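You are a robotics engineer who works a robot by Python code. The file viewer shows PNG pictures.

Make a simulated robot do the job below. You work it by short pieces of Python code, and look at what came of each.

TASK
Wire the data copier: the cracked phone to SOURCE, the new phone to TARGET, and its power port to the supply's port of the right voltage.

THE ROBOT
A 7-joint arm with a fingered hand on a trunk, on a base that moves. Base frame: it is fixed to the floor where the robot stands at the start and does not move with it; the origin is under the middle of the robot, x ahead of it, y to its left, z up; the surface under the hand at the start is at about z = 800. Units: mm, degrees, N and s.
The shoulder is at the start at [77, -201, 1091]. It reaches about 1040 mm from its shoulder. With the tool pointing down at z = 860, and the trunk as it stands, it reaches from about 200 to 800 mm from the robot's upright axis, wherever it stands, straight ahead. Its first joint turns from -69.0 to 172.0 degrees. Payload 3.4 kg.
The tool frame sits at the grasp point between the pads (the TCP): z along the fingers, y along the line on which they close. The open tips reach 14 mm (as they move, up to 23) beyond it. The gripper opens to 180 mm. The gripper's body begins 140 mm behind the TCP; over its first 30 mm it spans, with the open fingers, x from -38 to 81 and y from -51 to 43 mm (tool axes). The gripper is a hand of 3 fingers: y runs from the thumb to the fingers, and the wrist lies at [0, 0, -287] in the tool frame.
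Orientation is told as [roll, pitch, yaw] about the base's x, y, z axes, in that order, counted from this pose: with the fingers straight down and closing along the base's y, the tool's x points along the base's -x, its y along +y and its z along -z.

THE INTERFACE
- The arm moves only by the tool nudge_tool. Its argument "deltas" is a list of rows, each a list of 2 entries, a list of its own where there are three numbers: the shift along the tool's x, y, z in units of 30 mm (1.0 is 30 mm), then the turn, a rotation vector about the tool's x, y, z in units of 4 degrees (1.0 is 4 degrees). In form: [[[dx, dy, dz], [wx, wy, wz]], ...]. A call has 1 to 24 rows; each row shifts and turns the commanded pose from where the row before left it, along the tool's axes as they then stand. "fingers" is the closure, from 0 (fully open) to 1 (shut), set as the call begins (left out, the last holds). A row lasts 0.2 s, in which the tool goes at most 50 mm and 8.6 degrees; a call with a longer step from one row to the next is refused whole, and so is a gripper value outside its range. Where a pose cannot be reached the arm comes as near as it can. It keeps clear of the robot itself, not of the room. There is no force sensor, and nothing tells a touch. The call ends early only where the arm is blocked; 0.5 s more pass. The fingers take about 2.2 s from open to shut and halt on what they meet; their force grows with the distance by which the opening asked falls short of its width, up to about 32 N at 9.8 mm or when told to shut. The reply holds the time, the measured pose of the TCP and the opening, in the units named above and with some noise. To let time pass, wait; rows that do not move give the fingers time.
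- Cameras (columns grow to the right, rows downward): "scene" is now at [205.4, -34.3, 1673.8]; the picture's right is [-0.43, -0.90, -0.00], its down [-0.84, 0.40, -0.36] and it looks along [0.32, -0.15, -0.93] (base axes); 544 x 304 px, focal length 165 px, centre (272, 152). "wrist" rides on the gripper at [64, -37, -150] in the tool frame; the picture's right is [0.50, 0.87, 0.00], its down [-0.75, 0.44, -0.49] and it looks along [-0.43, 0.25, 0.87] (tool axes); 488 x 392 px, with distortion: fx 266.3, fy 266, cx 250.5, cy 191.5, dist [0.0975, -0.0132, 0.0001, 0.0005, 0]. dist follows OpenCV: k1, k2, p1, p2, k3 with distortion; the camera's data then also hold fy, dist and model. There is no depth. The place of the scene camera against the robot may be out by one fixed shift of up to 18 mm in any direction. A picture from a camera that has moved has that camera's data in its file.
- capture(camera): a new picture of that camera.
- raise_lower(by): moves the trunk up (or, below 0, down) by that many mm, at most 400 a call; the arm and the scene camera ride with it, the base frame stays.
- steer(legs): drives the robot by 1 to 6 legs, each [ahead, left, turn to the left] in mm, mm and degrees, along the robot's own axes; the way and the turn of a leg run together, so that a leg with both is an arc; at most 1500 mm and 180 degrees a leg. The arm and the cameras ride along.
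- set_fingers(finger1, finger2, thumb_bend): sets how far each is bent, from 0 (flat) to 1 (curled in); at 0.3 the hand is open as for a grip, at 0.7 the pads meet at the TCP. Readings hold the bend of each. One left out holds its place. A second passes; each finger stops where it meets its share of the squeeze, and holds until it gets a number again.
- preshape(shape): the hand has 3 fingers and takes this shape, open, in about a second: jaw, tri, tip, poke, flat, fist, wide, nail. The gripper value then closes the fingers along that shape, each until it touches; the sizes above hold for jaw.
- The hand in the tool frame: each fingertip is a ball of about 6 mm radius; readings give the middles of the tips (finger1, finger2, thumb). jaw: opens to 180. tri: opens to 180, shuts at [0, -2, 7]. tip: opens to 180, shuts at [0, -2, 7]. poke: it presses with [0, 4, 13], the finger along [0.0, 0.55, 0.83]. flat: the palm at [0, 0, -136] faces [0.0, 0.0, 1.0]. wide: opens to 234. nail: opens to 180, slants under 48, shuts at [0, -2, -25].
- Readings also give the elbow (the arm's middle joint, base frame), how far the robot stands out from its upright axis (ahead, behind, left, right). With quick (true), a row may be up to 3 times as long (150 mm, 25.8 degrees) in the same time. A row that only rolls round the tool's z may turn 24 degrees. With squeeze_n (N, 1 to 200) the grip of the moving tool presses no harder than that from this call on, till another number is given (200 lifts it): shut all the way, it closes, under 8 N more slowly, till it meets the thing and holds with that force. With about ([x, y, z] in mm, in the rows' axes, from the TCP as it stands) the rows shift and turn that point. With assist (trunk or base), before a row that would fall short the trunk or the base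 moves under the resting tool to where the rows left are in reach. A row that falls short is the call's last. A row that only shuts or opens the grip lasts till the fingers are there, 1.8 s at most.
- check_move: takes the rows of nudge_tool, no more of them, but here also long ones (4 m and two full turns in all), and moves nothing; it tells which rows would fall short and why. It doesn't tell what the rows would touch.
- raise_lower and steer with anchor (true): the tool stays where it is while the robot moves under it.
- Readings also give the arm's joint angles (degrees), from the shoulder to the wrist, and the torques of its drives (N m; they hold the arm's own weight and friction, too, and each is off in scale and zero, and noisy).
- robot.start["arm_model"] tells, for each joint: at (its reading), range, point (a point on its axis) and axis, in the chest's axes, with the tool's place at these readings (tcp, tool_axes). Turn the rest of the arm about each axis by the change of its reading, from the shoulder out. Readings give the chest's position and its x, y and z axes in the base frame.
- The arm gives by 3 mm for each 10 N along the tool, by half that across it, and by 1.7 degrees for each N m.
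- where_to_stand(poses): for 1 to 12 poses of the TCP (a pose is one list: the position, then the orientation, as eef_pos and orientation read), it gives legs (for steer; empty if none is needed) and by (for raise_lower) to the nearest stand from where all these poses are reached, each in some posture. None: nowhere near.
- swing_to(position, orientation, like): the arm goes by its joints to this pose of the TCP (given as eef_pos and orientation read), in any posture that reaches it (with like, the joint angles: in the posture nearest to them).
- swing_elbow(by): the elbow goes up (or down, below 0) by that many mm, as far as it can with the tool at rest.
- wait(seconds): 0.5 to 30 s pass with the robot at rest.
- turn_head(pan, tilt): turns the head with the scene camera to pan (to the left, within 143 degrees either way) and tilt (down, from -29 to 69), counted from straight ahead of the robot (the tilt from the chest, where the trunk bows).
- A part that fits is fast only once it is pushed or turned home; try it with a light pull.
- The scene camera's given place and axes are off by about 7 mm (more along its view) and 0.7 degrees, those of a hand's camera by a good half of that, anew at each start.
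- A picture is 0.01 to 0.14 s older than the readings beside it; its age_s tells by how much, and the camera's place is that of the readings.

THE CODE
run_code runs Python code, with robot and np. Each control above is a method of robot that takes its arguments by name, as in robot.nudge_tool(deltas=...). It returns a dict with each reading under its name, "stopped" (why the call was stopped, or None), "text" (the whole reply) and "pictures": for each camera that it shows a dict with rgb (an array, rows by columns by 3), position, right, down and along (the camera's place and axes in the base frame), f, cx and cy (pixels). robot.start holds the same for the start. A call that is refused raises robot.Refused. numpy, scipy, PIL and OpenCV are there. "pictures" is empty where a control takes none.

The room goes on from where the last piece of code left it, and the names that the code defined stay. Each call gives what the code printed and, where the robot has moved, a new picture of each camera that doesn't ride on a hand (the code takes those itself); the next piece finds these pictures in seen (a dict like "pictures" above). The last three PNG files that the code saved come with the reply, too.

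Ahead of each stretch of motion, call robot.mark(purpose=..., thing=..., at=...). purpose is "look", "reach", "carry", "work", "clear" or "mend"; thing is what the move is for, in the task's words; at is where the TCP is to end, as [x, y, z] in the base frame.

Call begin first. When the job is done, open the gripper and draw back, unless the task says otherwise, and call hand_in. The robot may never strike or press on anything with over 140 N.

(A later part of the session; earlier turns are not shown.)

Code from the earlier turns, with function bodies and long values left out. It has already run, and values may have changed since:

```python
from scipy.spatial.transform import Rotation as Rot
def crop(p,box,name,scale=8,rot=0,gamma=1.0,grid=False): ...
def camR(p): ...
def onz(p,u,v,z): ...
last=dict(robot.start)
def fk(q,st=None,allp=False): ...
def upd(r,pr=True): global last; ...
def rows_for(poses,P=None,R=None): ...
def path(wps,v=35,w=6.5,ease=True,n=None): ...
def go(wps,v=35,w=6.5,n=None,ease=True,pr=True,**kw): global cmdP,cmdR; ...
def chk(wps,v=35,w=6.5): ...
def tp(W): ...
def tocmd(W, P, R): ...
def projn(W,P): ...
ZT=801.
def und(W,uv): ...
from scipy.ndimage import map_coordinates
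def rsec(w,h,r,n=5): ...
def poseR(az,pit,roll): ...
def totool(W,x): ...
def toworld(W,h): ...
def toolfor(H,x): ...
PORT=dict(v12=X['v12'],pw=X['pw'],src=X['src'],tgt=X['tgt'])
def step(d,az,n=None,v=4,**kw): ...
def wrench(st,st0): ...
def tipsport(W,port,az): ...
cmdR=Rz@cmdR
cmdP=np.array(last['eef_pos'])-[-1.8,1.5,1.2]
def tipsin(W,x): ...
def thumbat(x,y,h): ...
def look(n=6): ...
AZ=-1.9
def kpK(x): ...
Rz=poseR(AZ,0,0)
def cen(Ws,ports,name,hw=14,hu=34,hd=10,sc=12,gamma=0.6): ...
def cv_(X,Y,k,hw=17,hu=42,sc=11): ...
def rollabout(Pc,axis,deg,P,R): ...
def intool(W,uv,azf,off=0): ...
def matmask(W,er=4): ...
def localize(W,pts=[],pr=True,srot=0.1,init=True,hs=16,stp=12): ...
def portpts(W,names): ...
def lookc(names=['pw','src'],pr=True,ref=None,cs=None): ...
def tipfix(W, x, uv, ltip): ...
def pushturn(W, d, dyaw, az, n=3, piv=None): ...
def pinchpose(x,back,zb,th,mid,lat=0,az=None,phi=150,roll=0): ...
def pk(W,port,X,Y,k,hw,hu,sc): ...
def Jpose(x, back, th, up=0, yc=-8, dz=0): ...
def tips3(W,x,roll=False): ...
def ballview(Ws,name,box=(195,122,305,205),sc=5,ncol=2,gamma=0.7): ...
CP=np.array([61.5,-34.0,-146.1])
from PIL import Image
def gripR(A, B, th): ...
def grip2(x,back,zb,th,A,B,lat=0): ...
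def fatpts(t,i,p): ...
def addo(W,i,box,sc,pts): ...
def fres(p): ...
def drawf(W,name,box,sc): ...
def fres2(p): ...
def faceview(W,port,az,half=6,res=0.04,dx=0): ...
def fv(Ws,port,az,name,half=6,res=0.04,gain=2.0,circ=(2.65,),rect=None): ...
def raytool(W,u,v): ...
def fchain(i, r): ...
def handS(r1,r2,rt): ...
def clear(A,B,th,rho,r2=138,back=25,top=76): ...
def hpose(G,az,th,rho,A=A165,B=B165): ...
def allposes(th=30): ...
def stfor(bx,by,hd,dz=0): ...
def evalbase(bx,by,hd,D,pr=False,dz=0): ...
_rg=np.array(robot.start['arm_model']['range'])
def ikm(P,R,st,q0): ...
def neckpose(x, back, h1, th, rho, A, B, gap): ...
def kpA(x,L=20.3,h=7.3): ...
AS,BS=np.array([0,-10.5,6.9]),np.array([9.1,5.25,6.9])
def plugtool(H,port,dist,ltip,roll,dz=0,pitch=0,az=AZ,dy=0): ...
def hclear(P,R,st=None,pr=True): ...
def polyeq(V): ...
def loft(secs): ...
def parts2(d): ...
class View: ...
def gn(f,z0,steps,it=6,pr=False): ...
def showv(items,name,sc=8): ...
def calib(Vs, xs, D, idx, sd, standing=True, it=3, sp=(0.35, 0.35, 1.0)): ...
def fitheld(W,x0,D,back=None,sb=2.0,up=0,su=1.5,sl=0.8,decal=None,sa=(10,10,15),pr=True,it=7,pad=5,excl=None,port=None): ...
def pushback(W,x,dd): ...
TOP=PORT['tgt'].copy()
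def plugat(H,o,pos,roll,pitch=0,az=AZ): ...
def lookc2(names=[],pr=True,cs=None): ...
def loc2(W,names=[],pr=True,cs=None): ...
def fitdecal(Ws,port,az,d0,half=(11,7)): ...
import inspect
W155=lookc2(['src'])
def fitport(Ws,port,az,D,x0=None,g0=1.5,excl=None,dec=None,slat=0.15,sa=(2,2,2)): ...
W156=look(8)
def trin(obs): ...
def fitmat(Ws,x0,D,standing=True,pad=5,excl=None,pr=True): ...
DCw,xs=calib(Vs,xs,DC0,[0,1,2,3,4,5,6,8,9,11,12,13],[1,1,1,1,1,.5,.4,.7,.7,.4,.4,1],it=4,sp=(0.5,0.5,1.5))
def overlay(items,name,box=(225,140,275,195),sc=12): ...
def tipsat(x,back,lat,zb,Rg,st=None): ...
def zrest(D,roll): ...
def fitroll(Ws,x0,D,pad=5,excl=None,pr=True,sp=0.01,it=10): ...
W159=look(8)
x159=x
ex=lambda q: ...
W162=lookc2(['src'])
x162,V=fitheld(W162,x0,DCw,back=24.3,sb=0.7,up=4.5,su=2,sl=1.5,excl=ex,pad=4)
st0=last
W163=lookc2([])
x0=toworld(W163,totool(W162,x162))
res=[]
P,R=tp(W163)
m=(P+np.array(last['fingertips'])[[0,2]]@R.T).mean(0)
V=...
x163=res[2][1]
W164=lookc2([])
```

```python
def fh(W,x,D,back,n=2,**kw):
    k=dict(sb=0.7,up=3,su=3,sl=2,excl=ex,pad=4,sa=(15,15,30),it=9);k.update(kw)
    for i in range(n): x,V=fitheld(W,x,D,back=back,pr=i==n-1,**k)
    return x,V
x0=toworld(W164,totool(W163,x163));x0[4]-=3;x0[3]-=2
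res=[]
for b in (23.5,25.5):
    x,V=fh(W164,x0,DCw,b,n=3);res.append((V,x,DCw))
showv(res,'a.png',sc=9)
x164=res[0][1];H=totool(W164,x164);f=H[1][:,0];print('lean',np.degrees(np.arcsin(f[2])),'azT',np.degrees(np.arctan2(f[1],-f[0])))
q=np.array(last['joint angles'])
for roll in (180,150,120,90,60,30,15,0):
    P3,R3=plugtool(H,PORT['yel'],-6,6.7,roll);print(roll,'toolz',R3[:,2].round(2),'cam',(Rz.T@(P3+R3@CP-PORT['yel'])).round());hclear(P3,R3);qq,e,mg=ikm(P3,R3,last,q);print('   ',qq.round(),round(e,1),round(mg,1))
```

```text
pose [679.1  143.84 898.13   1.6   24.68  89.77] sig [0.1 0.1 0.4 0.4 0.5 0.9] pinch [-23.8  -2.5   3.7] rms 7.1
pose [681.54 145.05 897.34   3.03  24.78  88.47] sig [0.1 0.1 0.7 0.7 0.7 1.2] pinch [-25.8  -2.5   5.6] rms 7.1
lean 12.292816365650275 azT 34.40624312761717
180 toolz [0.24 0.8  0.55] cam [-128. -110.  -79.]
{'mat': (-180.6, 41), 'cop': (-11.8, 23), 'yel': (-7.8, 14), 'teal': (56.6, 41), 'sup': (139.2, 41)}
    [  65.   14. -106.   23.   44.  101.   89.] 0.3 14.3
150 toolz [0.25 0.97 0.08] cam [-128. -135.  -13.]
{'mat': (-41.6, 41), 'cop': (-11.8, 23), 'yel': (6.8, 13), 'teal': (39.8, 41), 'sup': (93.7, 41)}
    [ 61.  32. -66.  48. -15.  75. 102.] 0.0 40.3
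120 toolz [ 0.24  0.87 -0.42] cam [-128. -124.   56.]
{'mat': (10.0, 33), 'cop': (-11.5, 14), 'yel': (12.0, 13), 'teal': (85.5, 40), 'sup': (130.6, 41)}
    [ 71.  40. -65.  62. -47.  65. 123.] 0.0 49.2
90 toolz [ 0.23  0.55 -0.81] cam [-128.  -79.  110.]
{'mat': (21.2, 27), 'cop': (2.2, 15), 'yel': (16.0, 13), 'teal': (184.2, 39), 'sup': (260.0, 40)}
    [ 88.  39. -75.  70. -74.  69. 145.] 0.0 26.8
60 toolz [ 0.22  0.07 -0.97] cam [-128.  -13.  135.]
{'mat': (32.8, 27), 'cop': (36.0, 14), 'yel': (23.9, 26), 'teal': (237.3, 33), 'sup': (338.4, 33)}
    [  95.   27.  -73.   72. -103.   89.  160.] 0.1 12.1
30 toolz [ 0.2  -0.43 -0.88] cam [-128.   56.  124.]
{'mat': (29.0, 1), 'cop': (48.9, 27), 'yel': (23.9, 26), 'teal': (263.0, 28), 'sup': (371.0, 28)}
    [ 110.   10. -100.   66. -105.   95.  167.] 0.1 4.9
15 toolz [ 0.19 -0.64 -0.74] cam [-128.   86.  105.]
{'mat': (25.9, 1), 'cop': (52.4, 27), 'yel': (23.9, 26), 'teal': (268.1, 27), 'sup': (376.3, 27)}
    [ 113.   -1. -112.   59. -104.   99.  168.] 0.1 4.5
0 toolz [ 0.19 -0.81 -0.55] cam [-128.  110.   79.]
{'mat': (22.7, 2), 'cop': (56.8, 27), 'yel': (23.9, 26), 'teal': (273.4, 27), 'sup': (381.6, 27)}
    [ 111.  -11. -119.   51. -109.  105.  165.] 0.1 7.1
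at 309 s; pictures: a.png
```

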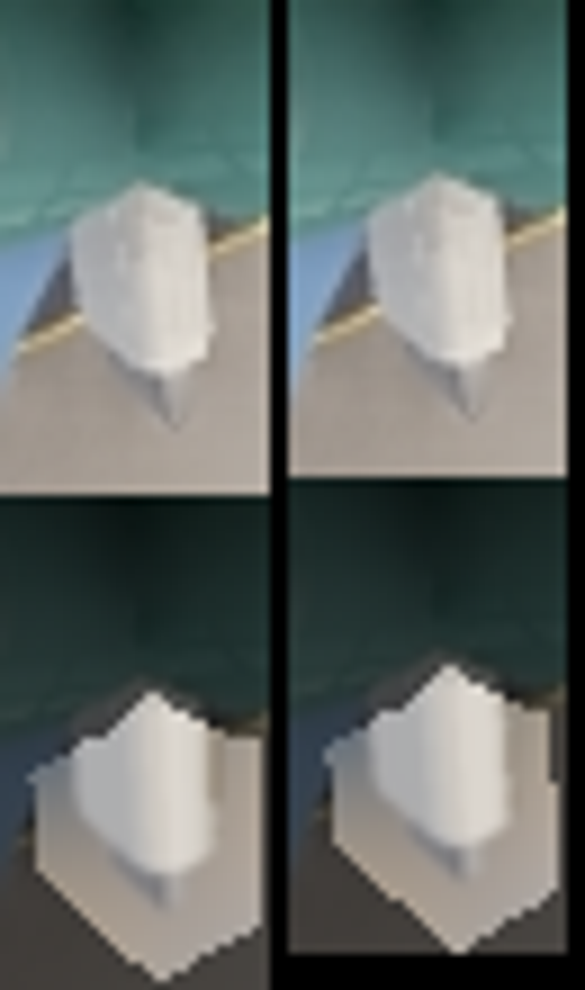

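```python
print(_rg)
Pa,Ra=toolfor(H,np.r_[TOP+Rz@[-15,35,22],0,18,72])
Pb,Rb=plugtool(H,PORT['yel'],30,6.7,25,dz=20,dy=-20,pitch=4)
Pc,Rc=plugtool(H,PORT['yel'],14,6.7,0)
Pd,Rd=plugtool(H,PORT['yel'],-16,6.7,0)
r=robot.check_move(deltas=rows_for(path([(Pa,Ra),(Pb,Rb),(Pc,Rc),(Pd,Rd)],30,6.5)));print(r['text'])
print({k:v for k,v in r.items() if k!='text'})
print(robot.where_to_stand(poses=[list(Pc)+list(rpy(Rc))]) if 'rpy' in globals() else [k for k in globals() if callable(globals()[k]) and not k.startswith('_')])
```

```text
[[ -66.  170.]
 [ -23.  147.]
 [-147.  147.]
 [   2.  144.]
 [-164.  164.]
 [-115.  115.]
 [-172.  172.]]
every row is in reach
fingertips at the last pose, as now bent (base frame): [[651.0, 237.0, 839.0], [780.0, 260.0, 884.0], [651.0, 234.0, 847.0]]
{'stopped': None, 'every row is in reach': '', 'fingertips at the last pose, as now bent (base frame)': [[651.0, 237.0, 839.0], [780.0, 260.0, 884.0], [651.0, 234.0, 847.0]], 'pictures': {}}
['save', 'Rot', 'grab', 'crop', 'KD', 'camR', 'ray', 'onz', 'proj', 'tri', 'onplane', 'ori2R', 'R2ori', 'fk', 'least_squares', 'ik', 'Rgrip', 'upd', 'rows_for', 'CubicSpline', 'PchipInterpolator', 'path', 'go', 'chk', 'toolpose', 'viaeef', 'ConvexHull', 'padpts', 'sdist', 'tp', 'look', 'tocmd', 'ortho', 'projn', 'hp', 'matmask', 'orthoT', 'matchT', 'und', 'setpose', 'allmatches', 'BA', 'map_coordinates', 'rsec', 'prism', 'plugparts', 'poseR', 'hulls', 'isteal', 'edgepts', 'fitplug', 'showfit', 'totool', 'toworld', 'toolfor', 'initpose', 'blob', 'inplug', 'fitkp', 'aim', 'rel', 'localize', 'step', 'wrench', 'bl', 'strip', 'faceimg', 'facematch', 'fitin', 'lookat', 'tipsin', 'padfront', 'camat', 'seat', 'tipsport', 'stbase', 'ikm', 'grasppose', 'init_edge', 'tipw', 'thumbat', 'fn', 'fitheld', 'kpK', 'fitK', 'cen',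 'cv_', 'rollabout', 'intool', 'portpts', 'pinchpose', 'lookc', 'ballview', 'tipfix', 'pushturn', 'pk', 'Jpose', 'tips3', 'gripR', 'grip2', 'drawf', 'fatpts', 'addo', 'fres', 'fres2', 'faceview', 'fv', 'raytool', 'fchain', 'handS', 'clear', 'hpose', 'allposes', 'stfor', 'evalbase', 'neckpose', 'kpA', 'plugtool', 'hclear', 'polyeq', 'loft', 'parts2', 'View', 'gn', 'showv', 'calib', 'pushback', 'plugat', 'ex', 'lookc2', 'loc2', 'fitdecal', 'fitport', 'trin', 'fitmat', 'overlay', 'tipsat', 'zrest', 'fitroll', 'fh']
at 309 s; pictures: scene
```

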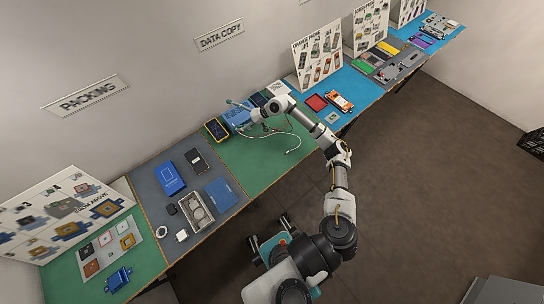

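```python
robot.mark(purpose='carry',thing='white cable USB-C plug to the cracked phone',at=Pc.round().tolist())
Pc,Rc=plugtool(H,PORT['yel'],16,6.7,0,dz=1)
for P,R in((Pa,Ra),(Pb,Rb),(Pc,Rc)): hclear(P,R)
go([tocmd(W164,Pa,Ra),tocmd(W164,Pb,Rb),tocmd(W164,Pc,Rc)],v=15,w=5)
W165=look(8);localize(W165)
Image.fromarray(np.clip(W165['rgb'],0,255).astype(np.uint8)).rotate(180).resize((976,784),Image.BICUBIC).save('a.png')
ballview(['W164','W165'],'b.png',box=(205,130,305,230),sc=7)
```

```text
{'mat': (75.9, 27), 'cop': (36.5, 26), 'yel': (59.9, 0), 'teal': (180.9, 33), 'sup': (268.8, 33)}
{'mat': (44.9, 1), 'cop': (64.2, 13), 'yel': (61.9, 26), 'teal': (254.0, 27), 'sup': (358.9, 28)}
{'mat': (23.7, 2), 'cop': (70.8, 27), 'yel': (29.4, 13), 'teal': (277.1, 27), 'sup': (384.2, 27)}
t 314.0 stop None P [617.4 234.7 854. ] dP [-1.36  1.04 -0.66] dR [0.06 0.58 0.16] q [104.9, -5.2, -103.5, 59.3, -124.2, 115.7, 165.4] bend [0.7, 0.0, 0.74] tips [[6.3, 4.7, 3.5], [-120.4, 68.3, -15.3], [-0.3, 4.5, 3.3]]
loc n 43 [0.55 0.78 0.77 0.14 0.24 0.  ] mat res 0.17 pt res [] vs cmd [-1.31  1.01  0.83]
at 314 s; pictures: scene, a.png, b.png
```

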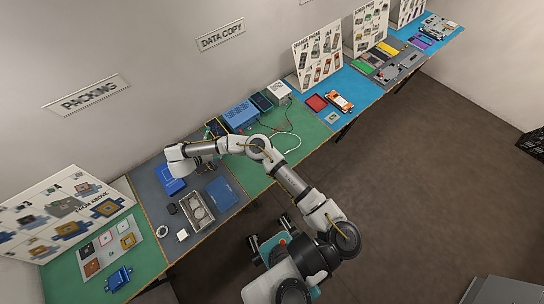

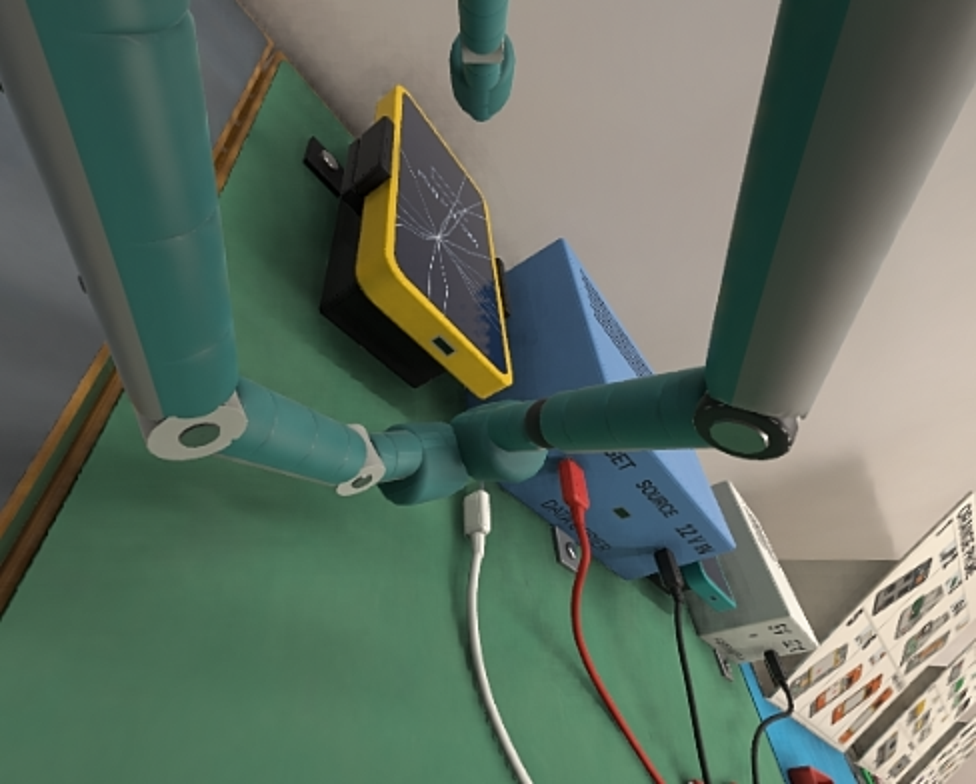

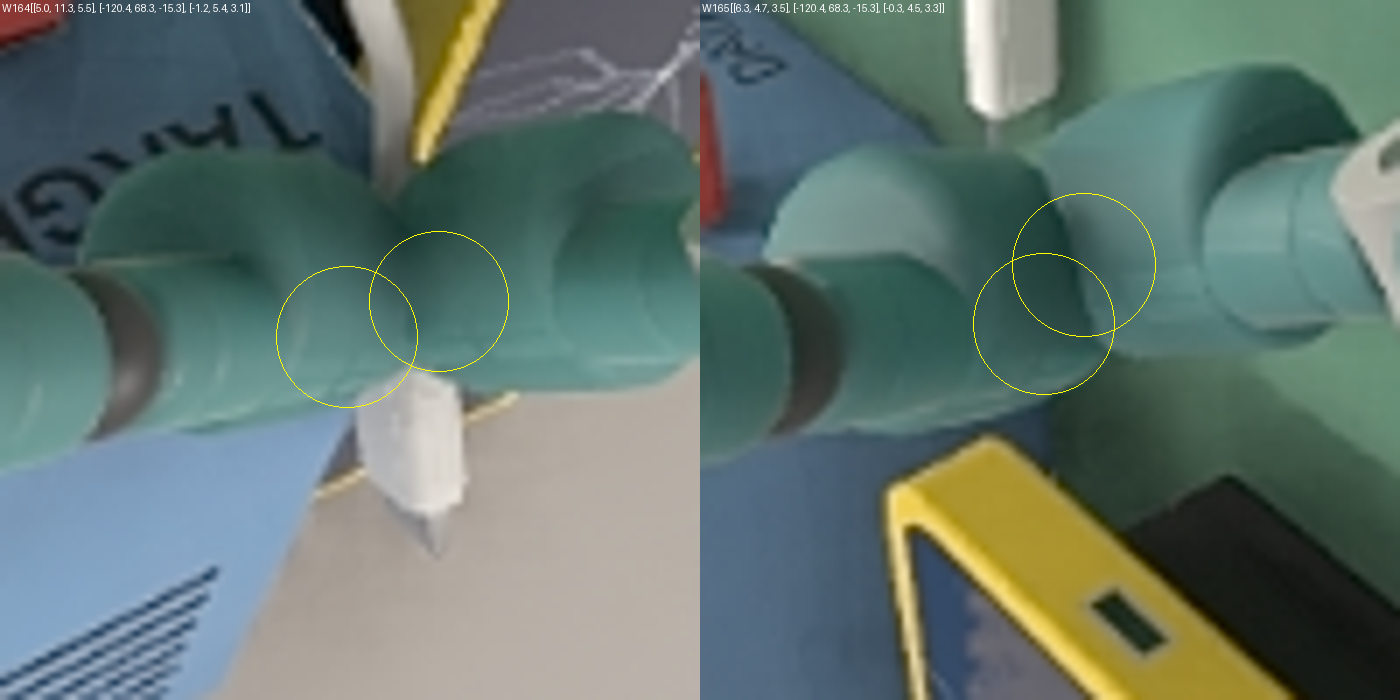

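```python
loc2(W165,['src'])
pf=onz(W165,248,146.5,ZT+4);pr_=onz(W165,249.5,128,ZT+4);print(pf,pr_)
az=np.degrees(np.arctan2(*(pf-pr_)[[1,0]]));res=[]
for r0 in (0,45,90,135):
    x=np.r_[pf,az,0,r0]
    x,V=fitroll([W165],x,DCw,pr=False,pad=4);x,V=fitroll([W165],x,DCw,pad=4);res.append((V[0],x,DCw))
showv(res,'a.png',sc=9)
crop(W165,(225,100,275,160),'b.png',scale=14)
```

```text
loc n 42 [-0.47 -1.06 -1.4  -0.21 -0.28  0.26] mat res 0.17 pt res [[0.08, -0.01], [-0.11, -0.2], [-0.11, -0.18], [-0.11, -0.2]] vs cmd [-1.38 -0.21  0.26]
[651.77 157.13 805.  ] [630.64 162.76 805.  ]
[648.29 157.88 805.28  -9.66   0.    11.36] [0.11 0.15 0.41 0.73] 11.2
[648.06 157.29 805.43 -12.26   0.    14.07] [0.11 0.11 0.34 0.78] 10.7
[646.4  158.73 807.37 -12.52   0.    78.88] [0.1  0.15 0.45 0.86] 14.6
[651.95 156.54 806.83 -15.07   0.   135.22] [0.11 0.14 0.41 0.98] 20.7
at 314 s; pictures: a.png, b.png
```

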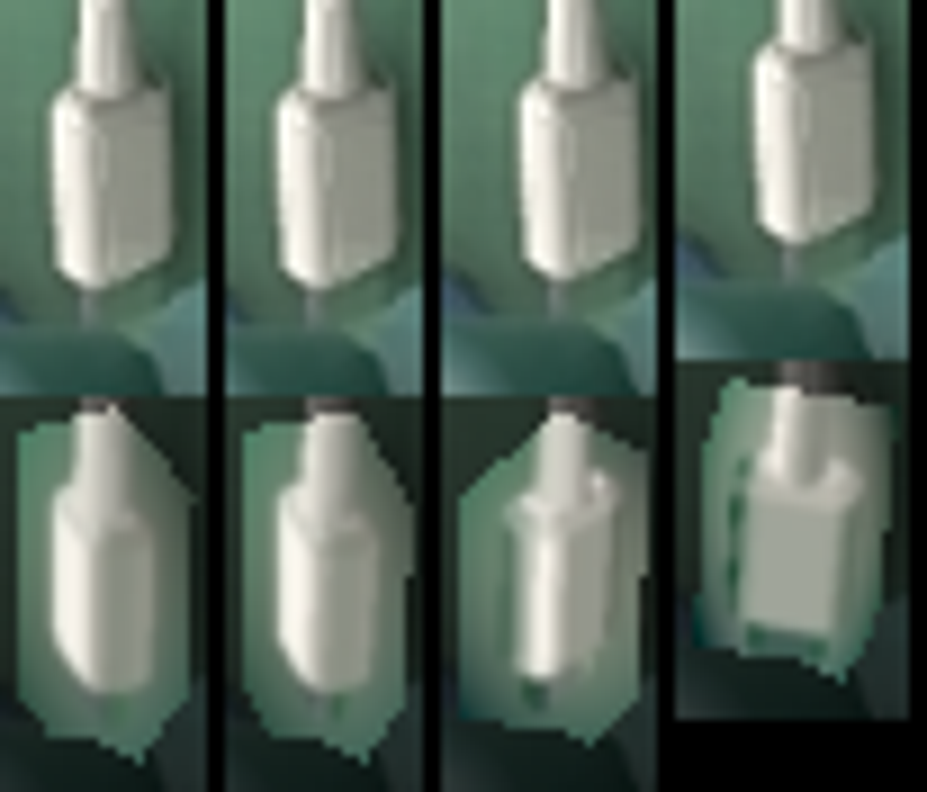

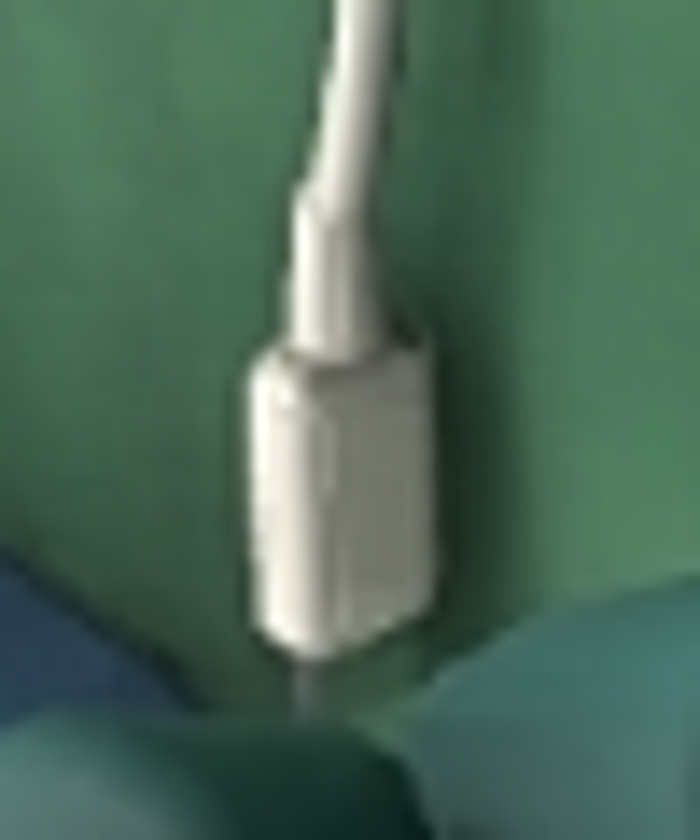

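```python
def redmask(W): a=W['rgb'];return (a[...,0]>1.7*a[...,1])&(a[...,0]>1.7*a[...,2])&(a[...,0]>70)
from scipy.ndimage import distance_transform_edt as edt
Wv=[W165,W162,W155,W156,W163]
DT=[edt(~redmask(W)) for W in Wv]
pts=[]
for xx in np.arange(630,530,-8.):
    Y,Z=np.meshgrid(np.arange(60,150,0.7),np.arange(802,845,0.7));X=np.c_[np.full(Y.size,xx),Y.ravel(),Z.ravel()];c=np.zeros(len(X));n=0
    for W,d in zip(Wv,DT):
        uv=projn(W,X);c+=np.minimum(map_coordinates(d,[uv[:,1],uv[:,0]],order=1,cval=6),6)
    k=c<=c.min()+0.3;pts.append(X[k].mean(0));print(pts[-1].round(1),c.min().round(1))
REDC=np.array(pts)
```

```text
[630.  128.6 839.9] 6.0
[622.  129.3 840.3] 6.0
[614.  127.9 839.8] 7.3
[606.  120.6 826.5] 6.6
[598.  106.2 818.6] 0.0
[590.   88.5 812.7] 11.9
[582.   68.4 806.8] 12.0
[574.   60.4 808.7] 13.8
[566.   60.2 815.8] 22.2
[558.   92.6 830.8] 24.0
[550.   89.2 832.5] 24.0
[542.   64.6 841.2] 22.0
[534.   60.  844.7] 28.2
at 314 s; pictures: none, as the robot has not moved
```

```python
OBS=[]
def addline(pts,r):
    pts=np.array(pts,float)
    for a,b in zip(pts[:-1],pts[1:]):
        for t in np.linspace(0,1,max(2,int(np.linalg.norm(b-a)/2))): OBS.append(np.r_[a+(b-a)*t,r])
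addline([[660,127.5,840.5],[644,128,839.5]],9);addline([[644,128,839.5],[630,128.6,838.5],[618,127,835],[606,120.6,826.5],[598,106,818.6],[590,88.5,812],[582,68,806]],3)
def oclear(P,R,tips=None,pr=True):
    t=np.array(tips if tips is not None else last['fingertips']);C,rad=handS(np.hypot(*t[0,:2]),np.hypot(*t[1,:2]),abs(t[2,1]));X=P+C@R.T;O=np.array(OBS)
    d=np.linalg.norm(X[:,None]-O[None,:,:3],axis=2)-rad[:,None]-O[None,:,3];i,j=np.unravel_index(d.argmin(),d.shape)
    if pr: print('obs',d.min().round(1),i,O[j].round())
    return d.min()
xq=np.r_[646.5,158.5,807.3,-12.5,0,90]
st66={'fingertips':[[12.9,7.8,7.3],[-120.4,68.3,-15.3],[-0.7,-15.9,6.4]]}
for az in (-12.5,-22):
    x=xq.copy();x[3]=az;Rg=grip2(x,9,12,30,AS,BS)[1];print(az)
    for bk,lat,zb in((9,0,35),(9,1.7,11.5),(9,17,15),(27,9,7.5)):
        P=tipsat(xq,bk,lat,zb,Rg,st66);hclear(P,Rg,st66);oclear(P,Rg,st66['fingertips'])
```

```text
-12.5
{'mat': (25.8, 27), 'cop': (19.8, 0), 'yel': (21.7, 1), 'teal': (190.8, 28), 'sup': (296.1, 33)}
obs -1.7 28 [623. 128. 836.   3.]
{'mat': (2.3, 27), 'cop': (20.1, 0), 'yel': (20.9, 1), 'teal': (192.4, 28), 'sup': (297.4, 33)}
obs 2.8 29 [611. 123. 830.   3.]
{'mat': (5.8, 27), 'cop': (20.9, 26), 'yel': (16.0, 0), 'teal': (206.6, 28), 'sup': (310.9, 33)}
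obs 14.3 29 [618. 127. 835.   3.]
{'mat': (-1.7, 27), 'cop': (24.0, 13), 'yel': (35.6, 0), 'teal': (206.6, 28), 'sup': (312.5, 32)}
obs 18.9 28 [609. 122. 829.   3.]
-22
{'mat': (25.8, 27), 'cop': (17.6, 0), 'yel': (18.1, 1), 'teal': (193.7, 13), 'sup': (289.7, 14)}
obs 1.4 27 [625. 128. 837.   3.]
{'mat': (2.3, 27), 'cop': (17.8, 0), 'yel': (17.2, 1), 'teal': (186.7, 13), 'sup': (287.0, 14)}
obs 9.5 28 [616. 126. 834.   3.]
{'mat': (5.8, 27), 'cop': (23.0, 26), 'yel': (12.9, 1), 'teal': (202.1, 13), 'sup': (302.4, 14)}
obs 20.2 28 [620. 127. 836.   3.]
{'mat': (-1.7, 27), 'cop': (24.0, 13), 'yel': (32.0, 1), 'teal': (195.6, 13), 'sup': (296.9, 14)}
obs 22.2 28 [609. 122. 829.   3.]
at 314 s; pictures: none, as the robot has not moved
```

```python
x=xq.copy();x[3]=-22;Rg=grip2(x,9,12,30,AS,BS)[1]
Ph=tipsat(xq,14,4,27,Rg,st66);Pm=Ph+np.array([-6,25,18.])
Rm=Rot.from_rotvec(Rot.from_matrix(Rg@cmdR.T).as_rotvec()*0.65).as_matrix()@cmdR
wps=[(Pm,Rm),(Ph,Rg)]
for P,R in path(wps,15,6): o=hclear(P,R,st66,pr=False);print({k:float(v[0]) for k,v in o.items() if k in('mat','cop','yel')},oclear(P,R,st66['fingertips'],pr=False).round(1))
chk(wps,15,6)
```

```text
{'mat': 22.7, 'cop': 68.0, 'yel': 33.0} 80.9
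{'mat': 23.5, 'cop': 63.7, 'yel': 39.8} 75.2
{'mat': 24.5, 'cop': 58.4, 'yel': 41.8} 68.0
{'mat': 25.5, 'cop': 53.4, 'yel': 39.0} 60.9
{'mat': 26.6, 'cop': 48.8, 'yel': 36.2} 53.8
{'mat': 27.9, 'cop': 44.5, 'yel': 33.5} 46.6
{'mat': 29.2, 'cop': 40.7, 'yel': 30.8} 39.3
{'mat': 30.2, 'cop': 37.5, 'yel': 28.1} 31.9
{'mat': 28.2, 'cop': 34.4, 'yel': 25.5} 23.4
{'mat': 23.9, 'cop': 29.0, 'yel': 23.0} 14.9
{'mat': 19.8, 'cop': 24.9, 'yel': 21.3} 8.8
{'mat': 17.8, 'cop': 23.2, 'yel': 20.8} 6.4
every row is in reach
fingertips at the last pose, as now bent (base frame): [[637.0, 173.0, 831.0], [734.0, 126.0, 925.0], [639.0, 168.0, 835.0]]
at 314 s; pictures: scene
```

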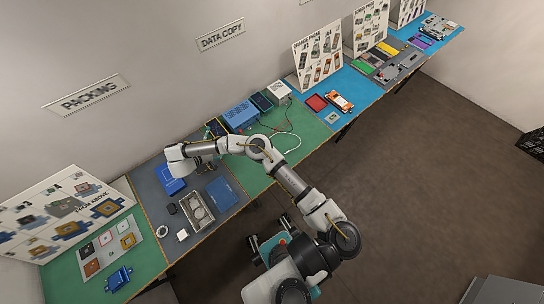

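```python
robot.mark(purpose='mend',thing='white cable USB-C plug (fell on the mat)',at=Ph.round().tolist())
upd(robot.set_fingers(finger1=0.66,thumb_bend=0.66))
go([tocmd(W165,*w) for w in wps],v=15,w=6)
W166=lookc2([])
Image.fromarray(np.clip(W166['rgb'],0,255).astype(np.uint8)).rotate(180).resize((976,784),Image.BICUBIC).save('a.png')
x,V=fitroll([W166],xq,DCw,pad=4);x,V=fitroll([W166],x,DCw,pad=4);x166=x
showv([(V[0],x,DCw)],'b.png',sc=9);tips3(W166,x)
```

```text
t 314.8 stop None P [617.2 235.  853.9] dP [-1.56  1.34 -0.76] dR [0.11 0.46 0.12] q [104.9, -5.2, -103.4, 59.5, -124.2, 115.7, 165.4] bend [0.66, 0.0, 0.66] tips [[12.9, 7.7, 7.2], [-120.4, 68.3, -15.3], [0.2, -14.9, 6.8]]
t 317.7 stop None P [636.6 165.7 835.1] dP [-0.76  0.49 -2.39] dR [-0.23  0.45  0.05] q [70.6, 26.5, -44.9, 98.6, -147.7, 103.9, 173.1] bend [0.66, 0.0, 0.66] tips [[12.9, 7.7, 7.2], [-120.4, 68.3, -15.3], [0.2, -14.9, 6.8]]
loc n 29 [-0.52 -0.   -0.29 -0.24  0.04  0.08] mat res 0.22 pt res [[-0.05, -0.07], [-0.02, 0.05], [0.02, 0.01], [-0.03, 0.11], [-0.12, 0.01], [-0.12, -0.14]] vs cmd [-0.78 -1.43 -0.13]
[643.58 161.62 807.31 -10.11   0.    87.77] [0.09 0.1  0.28 0.87] 9.3
[643.74 163.4  807.35  -7.84   0.    83.59] [0.08 0.09 0.24 1.01] 8.7
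f1,f2,thumb in plug frame [[-5.9, 12.6, 19.9], [96.0, -27.3, 119.7], [-12.8, -12.4, 20.2]] over mat [ 26.2 126.   26.6]
at 318 s; pictures: scene, a.png, b.png
```

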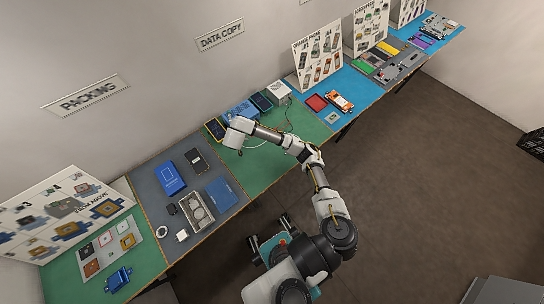

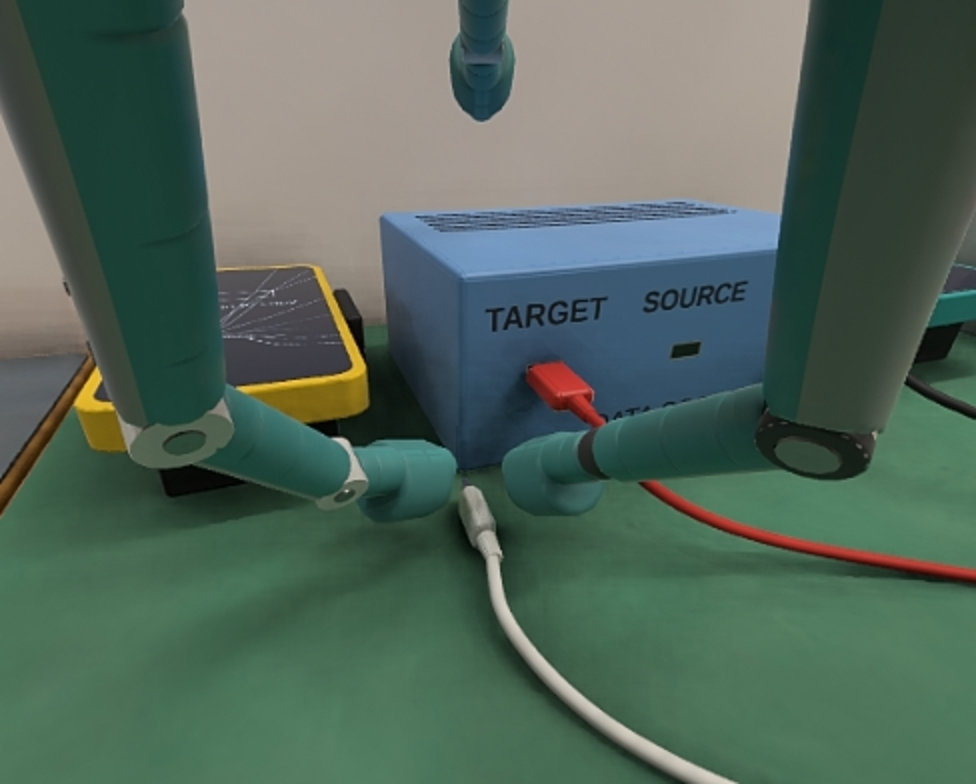

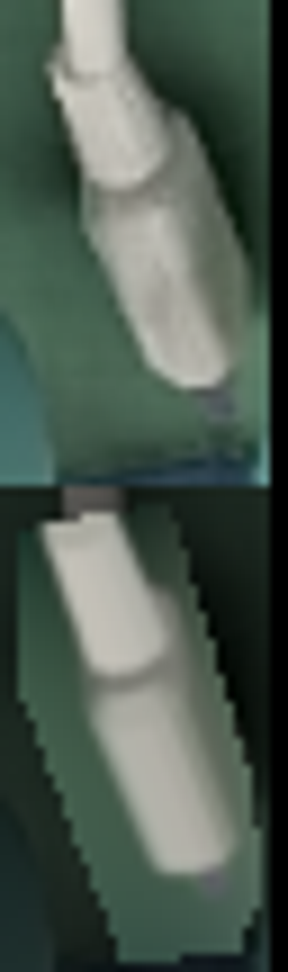

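```python
res=[]
for az0,r0 in((-4,90),(-4,105),(0,100)):
    x=x166.copy();x[3]=az0;x[5]=r0;x[1]+=1
    for i in range(3): x,V=fitroll([W166],x,DCw,pad=3,pr=i==2)
    res.append((V[0],x,DCw))
showv(res,'b.png',sc=9)
print(last['elbow'],last["joints allow a turn about the tool's z of"])
q=np.array(last['joint angles'])
for az in(-22,-10,0,10):
    x=x166.copy();x[3]=az;P,R=grip2(x,25,8,30,AS,BS);qq,e,mg=ikm(P,R,last,q);print(az,qq.round(),round(e,1),round(mg,1),fk(qq,last,True)[2][3].round())
```

```text
[643.89 163.96 807.3   -6.45   0.    91.36] [0.07 0.09 0.24 0.95] 8.8
[643.89 163.91 807.32  -6.55   0.    93.3 ] [0.07 0.1  0.26 0.99] 8.7
[643.91 164.01 807.31  -6.26   0.    91.9 ] [0.07 0.09 0.25 0.93] 8.7
[265.8, -18.7, 934.3] [10.0, -360.0]
-22 [  63.   24.  -38.  102. -154.  106.  169.] 0.1 2.7 [251.  -1. 895.]
-10 [  63.   30.  -38.  103. -145.   98.  160.] 0.1 12.1 [232. -33. 903.]
0 [  64.   35.  -40.  102. -137.   91.  151.] 0.0 20.7 [216. -59. 916.]
10 [  66.   40.  -44.  100. -127.   83.  142.] 0.0 30.0 [203. -85. 939.]
at 318 s; pictures: b.png
```

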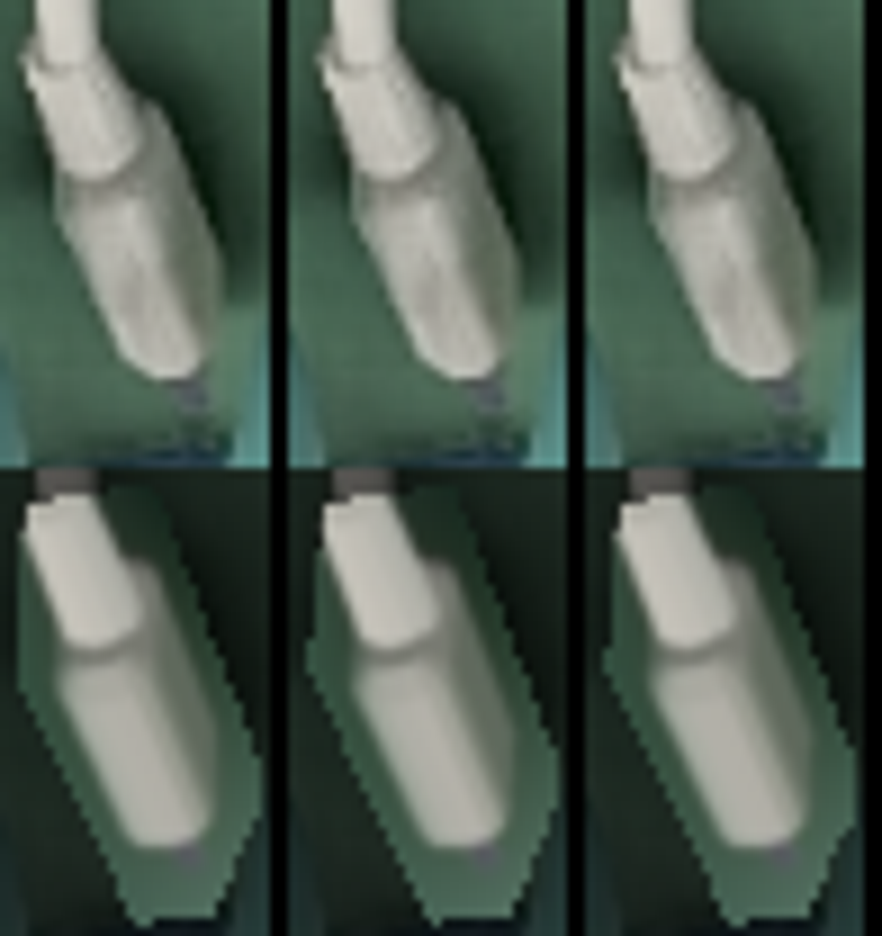

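```python
x166=res[0][1].copy()
x=x166.copy();x[3]=-13;Rg=grip2(x,9,12,30,AS,BS)[1]
def tipat(i,x,back,lat,zb,Rg):
    G=x[:3]+poseR(x[3],0,0)@[-back,lat,0];G[2]=ZT+zb;return G-Rg@np.array(last['fingertips'][i])
wp=[tipat(2,x166,10,l,z,Rg) for l,z in((-11.8,11.5),(-9.6,11.7),(-4.6,14.0),(0.4,14.7),(4.0,14.7))]
for P in wp: oclear(P,Rg)
print(((wp[0]+np.array(last['fingertips'])[[0,2]]@Rg.T-x166[:3])@poseR(x166[3],0,0)).round(1))
go([tocmd(W166,wp[0],Rg)],v=5,w=2.5)
go([tocmd(W166,P,Rg) for P in wp[1:]],v=2.6)
W167=lookc2([])
ballview(['W166','W167'],'a.png',box=(185,100,315,215),sc=6)
tips3(W167,x166)
```

```text
obs 7.4 29 [611. 123. 830.   3.]
obs 9.2 29 [613. 124. 831.   3.]
obs 13.3 29 [615. 125. 833.   3.]
obs 17.3 29 [616. 126. 834.   3.]
obs 20.3 29 [618. 127. 835.   3.]
[[ -6.6  13.9   5. ]
 [-10.  -11.8   5.2]]
t 319.1 stop None P [637.5 168.6 821.3] dP [-1.3   1.92 -1.22] dR [-0.18  0.49  0.03] q [68.3, 29.5, -44.2, 99.4, -143.7, 97.3, 165.2] bend [0.66, 0.0, 0.66] tips [[12.9, 7.7, 7.2], [-120.4, 68.3, -15.3], [0.2, -14.9, 6.8]]
t 321.5 stop None P [639.5 185.  826.2] dP [-1.07  2.62  0.48] dR [-0.19  0.36  0.07] q [69.1, 27.6, -44.8, 99.0, -144.5, 98.4, 166.1] bend [0.66, 0.0, 0.66] tips [[12.9, 7.7, 7.2], [-120.4, 68.3, -15.3], [0.2, -14.9, 6.8]]
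loc n 0 [ 0.92 -0.32  0.59 -0.02 -0.01 -0.08] mat res None pt res [[0.03, 0.14], [-0.03, 0.0], [0.0, -0.15]] vs cmd [-1.44 -0.78  1.51]
f1,f2,thumb in plug frame [[-7.3, 30.3, 9.9], [99.4, 3.9, 109.1], [-10.7, 4.6, 10.0]] over mat [ 16.2 115.4  16.3]
at 322 s; pictures: scene, a.png
```

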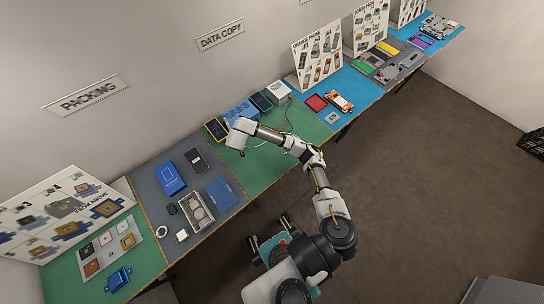

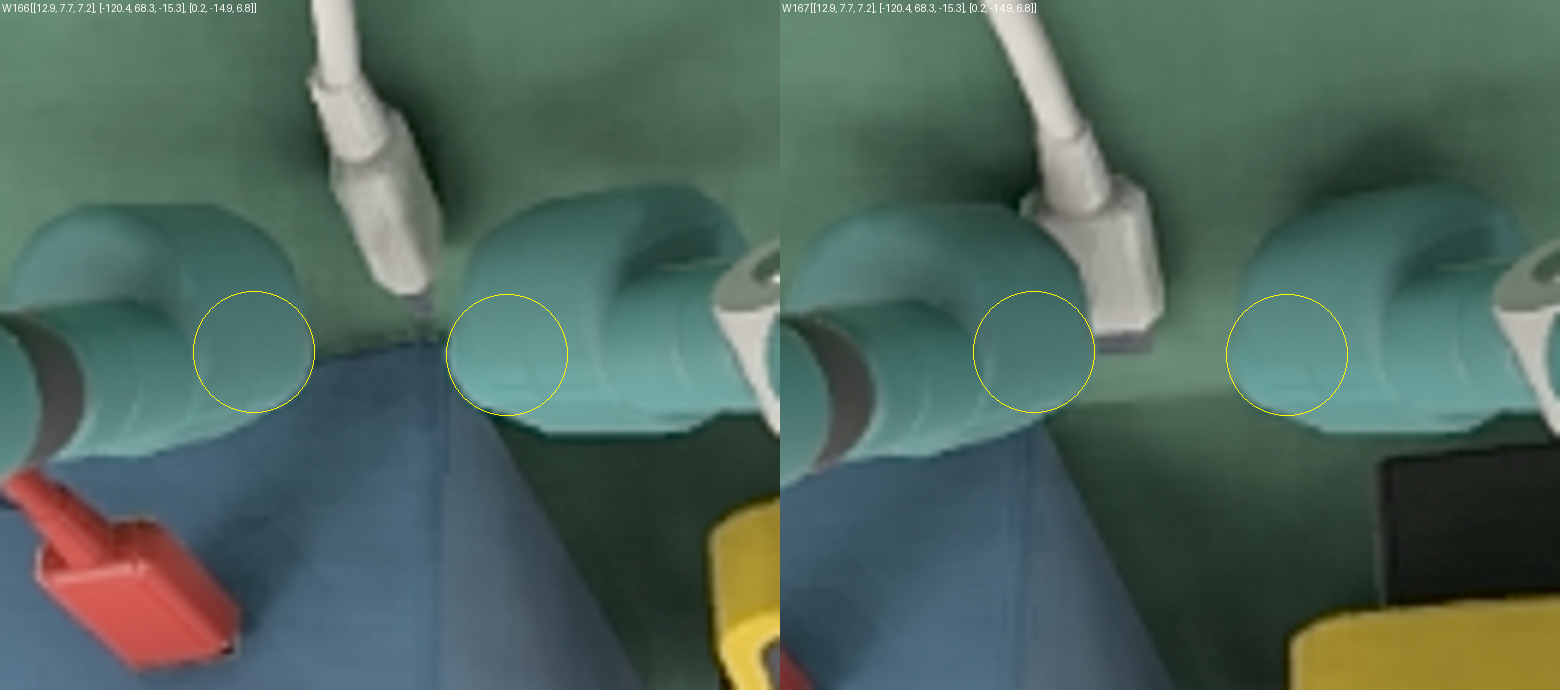

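```python
x=x166.copy();x[:3]+=poseR(x[3],0,0)@[0,10.5,0];x[3]=0;x[5]=0
for i in range(3): x,V=fitroll([W167],x,DCw,pad=3,pr=i==2)
x167=x;showv([(V[0],x,DCw)],'b.png',sc=9);tips3(W167,x)
for uv in((226,109),(222,102),(232,118)): print((onz(W167,*uv,ZT+2.5)-x[:3])@poseR(x[3],0,0))
```

```text
[642.64 175.03 805.55  -5.77   0.    16.15] [0.12 0.11 0.28 1.12] 10.3
f1,f2,thumb in plug frame [[-4.6, 19.5, 11.6], [101.8, -8.2, 110.9], [-8.3, -6.2, 11.8]] over mat [ 16.2 115.4  16.3]
[-34.74  -1.87  -2.05]
[-39.86  -2.95  -2.05]
[-27.57   0.12  -2.05]
at 322 s; pictures: b.png
```

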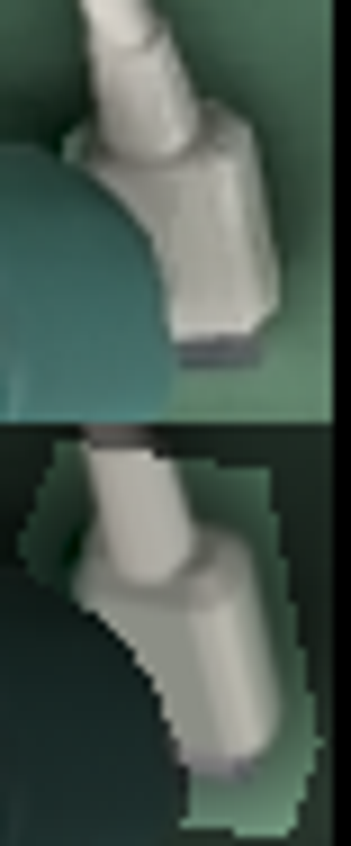

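```python
NS=2
def parts2(d):
    L,w,h,r,l,mw,mh,mr,cf,cr,ct,r1,r2,Lr=d
    body=loft([(-L,rsec(w-2*cr,h-2*cr,max(r-cr*.6,.1),NS)),(-L+cr,rsec(w,h,r,NS)),(-cf,rsec(w,h,r,NS)),(0,rsec(w-2*cf,h-2*cf,max(r-cf*.6,.1),NS))])
    sh=loft([(-.5,rsec(mw,mh,mr,3)),(l-2*ct,rsec(mw,mh,mr,3)),(l,rsec(mw-2*ct,max(mh-2*ct,.3),max(mr-ct,.05),3))])
    rl=loft([(-L+.5,rsec(2*r1,2*r1,9,4)),(-L-Lr,rsec(2*r2,2*r2,9,4))])
    return [polyeq(body),polyeq(sh),polyeq(rl)]
print(rsec(12,7,2,2))
crop(W167,(225,112,255,165),'a.png',scale=18,gamma=1.3);crop(W159,(240,118,275,165),'b.png',scale=18,gamma=1.3)
```

```text
[[ 6.   1.5]
 [ 4.   3.5]
 [-4.   3.5]
 [-6.   1.5]
 [-6.  -1.5]
 [-4.  -3.5]
 [ 4.  -3.5]
 [ 6.  -1.5]]
at 322 s; pictures: a.png, b.png
```

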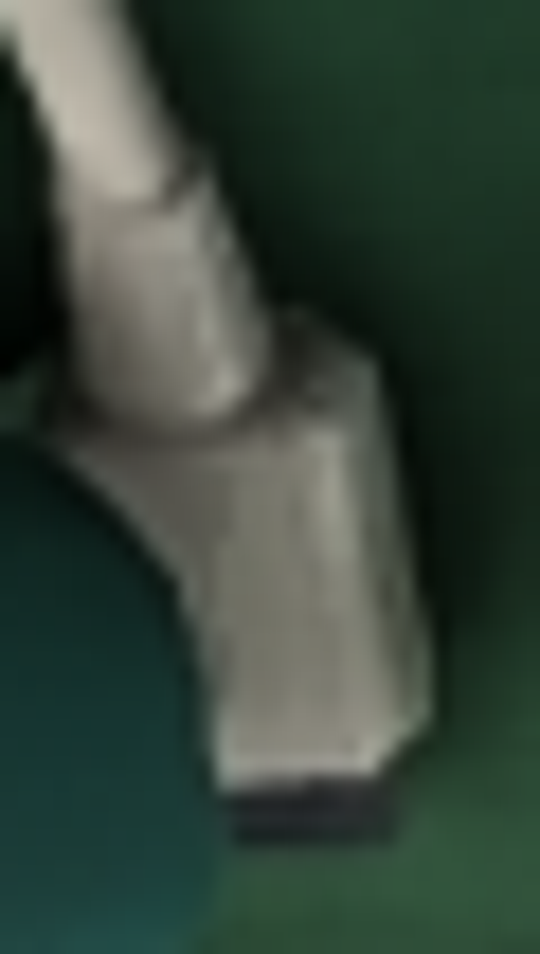

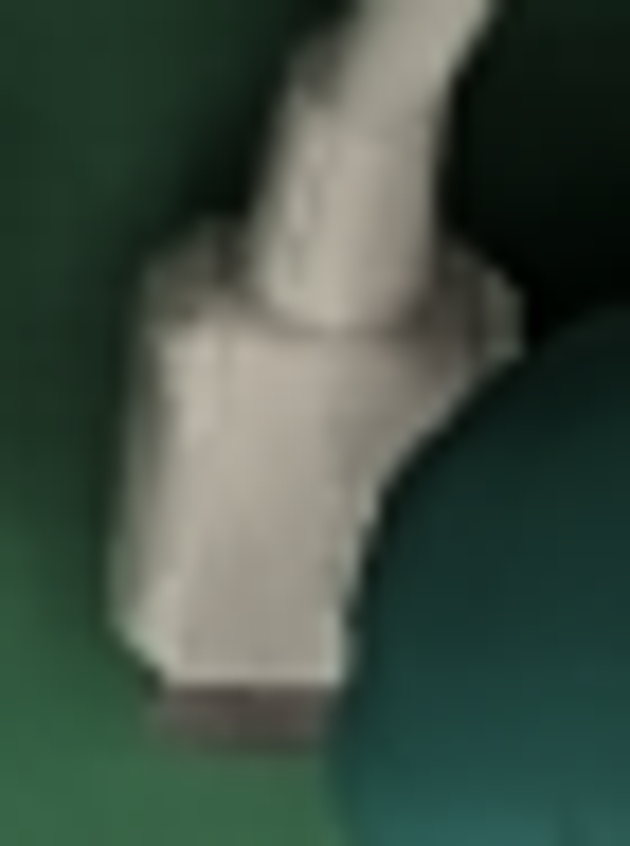

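```python
src_=inspect.getsource(calib).replace('def calib(','def calib2(').replace('(D[1] if standing else D[2])','(D[1] if standing[i] else D[2])');exec(src_)
def zrest(D,roll):
    a=np.radians(roll);p=rsec(D[1],D[2],D[3],NS);return (p[:,0]*np.sin(a)+p[:,1]*np.cos(a)).max()
D0=np.array([18.6,12.5,7.0,2.0,6.7,8.2,2.5,0.8,0.3,0.3,0.3,3.0,2.5,10.])
views=[('W36',xs[0],1),('W133',xs[1],1),('W157',xs[3],1),('W132',xs[6],1),('W166',x166,1),('W159',x159,0),('W167',x167,0)]
Vs=[];xs_=[];stf=[]
for k,x,s in views:
    x=x.copy();x[5]=90 if s else 0
    x,V=fitmat([globals()[k]],x,D0,standing=s,pad=3,pr=False);x,V=fitmat([globals()[k]],x,D0,standing=s,pad=3);Vs.append(V[0]);xs_.append(x);stf.append(s)
DC2,xs_=calib2(Vs,xs_,D0,[0,1,2,3,4,5,6,11,12],[1,1,1,1,1,.4,.3,.4,.4],standing=stf,it=4,sp=(0.5,0.5,1.5))
print(np.array(xs_))
showv([(V,x,DC2) for V,x in zip(Vs,xs_)],'a.png',sc=7)
```

```text
[416.5   19.57 807.25  96.92   0.    90.  ] [0.04 0.05 0.16] 8.2
[418.39  16.68 807.25  92.18   0.    90.  ] [0.06 0.08 0.21] 11.3
[418.38  16.93 807.25  93.4    0.    90.  ] [0.07 0.1  0.21] 7.8
[418.41  16.7  807.25  92.28   0.    90.  ] [0.06 0.1  0.24] 9.9
[643.82 163.96 807.25  -6.37   0.    90.  ] [0.07 0.07 0.21] 9.5
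[435.59  17.63 804.5   88.66   0.     0.  ] [0.07 0.06 0.2 ] 11.3
[642.49 175.11 804.5   -5.12   0.     0.  ] [0.06 0.08 0.24] 11.9
7503 [18.76 12.33  6.85  1.86  6.5   8.35  2.28  0.8   0.3   0.3   0.3   2.95  2.47 10.  ]
7295 [18.87 12.19  6.75  1.72  6.36  8.48  2.16  0.8   0.3   0.3   0.3   2.91  2.47 10.  ]
7190 [18.98 12.09  6.68  1.6   6.35  8.26  2.16  0.8   0.3   0.3   0.3   2.91  2.44 10.  ]
7052 [19.1  12.04  6.61  1.5   6.28  8.25  2.21  0.8   0.3   0.3   0.3   2.91  2.44 10.  ]
[[416.54  19.75 807.02  97.03   0.    90.  ]
 [418.3   17.19 807.02  92.1    0.    90.  ]
 [418.4   17.23 807.02  93.08   0.    90.  ]
 [418.35  17.21 807.02  92.04   0.    90.  ]
 [644.33 163.82 807.02  -6.32   0.    90.  ]
 [435.85  18.33 804.31  87.99   0.     0.  ]
 [643.27 175.12 804.31  -4.73   0.     0.  ]]
at 322 s; pictures: a.png
```

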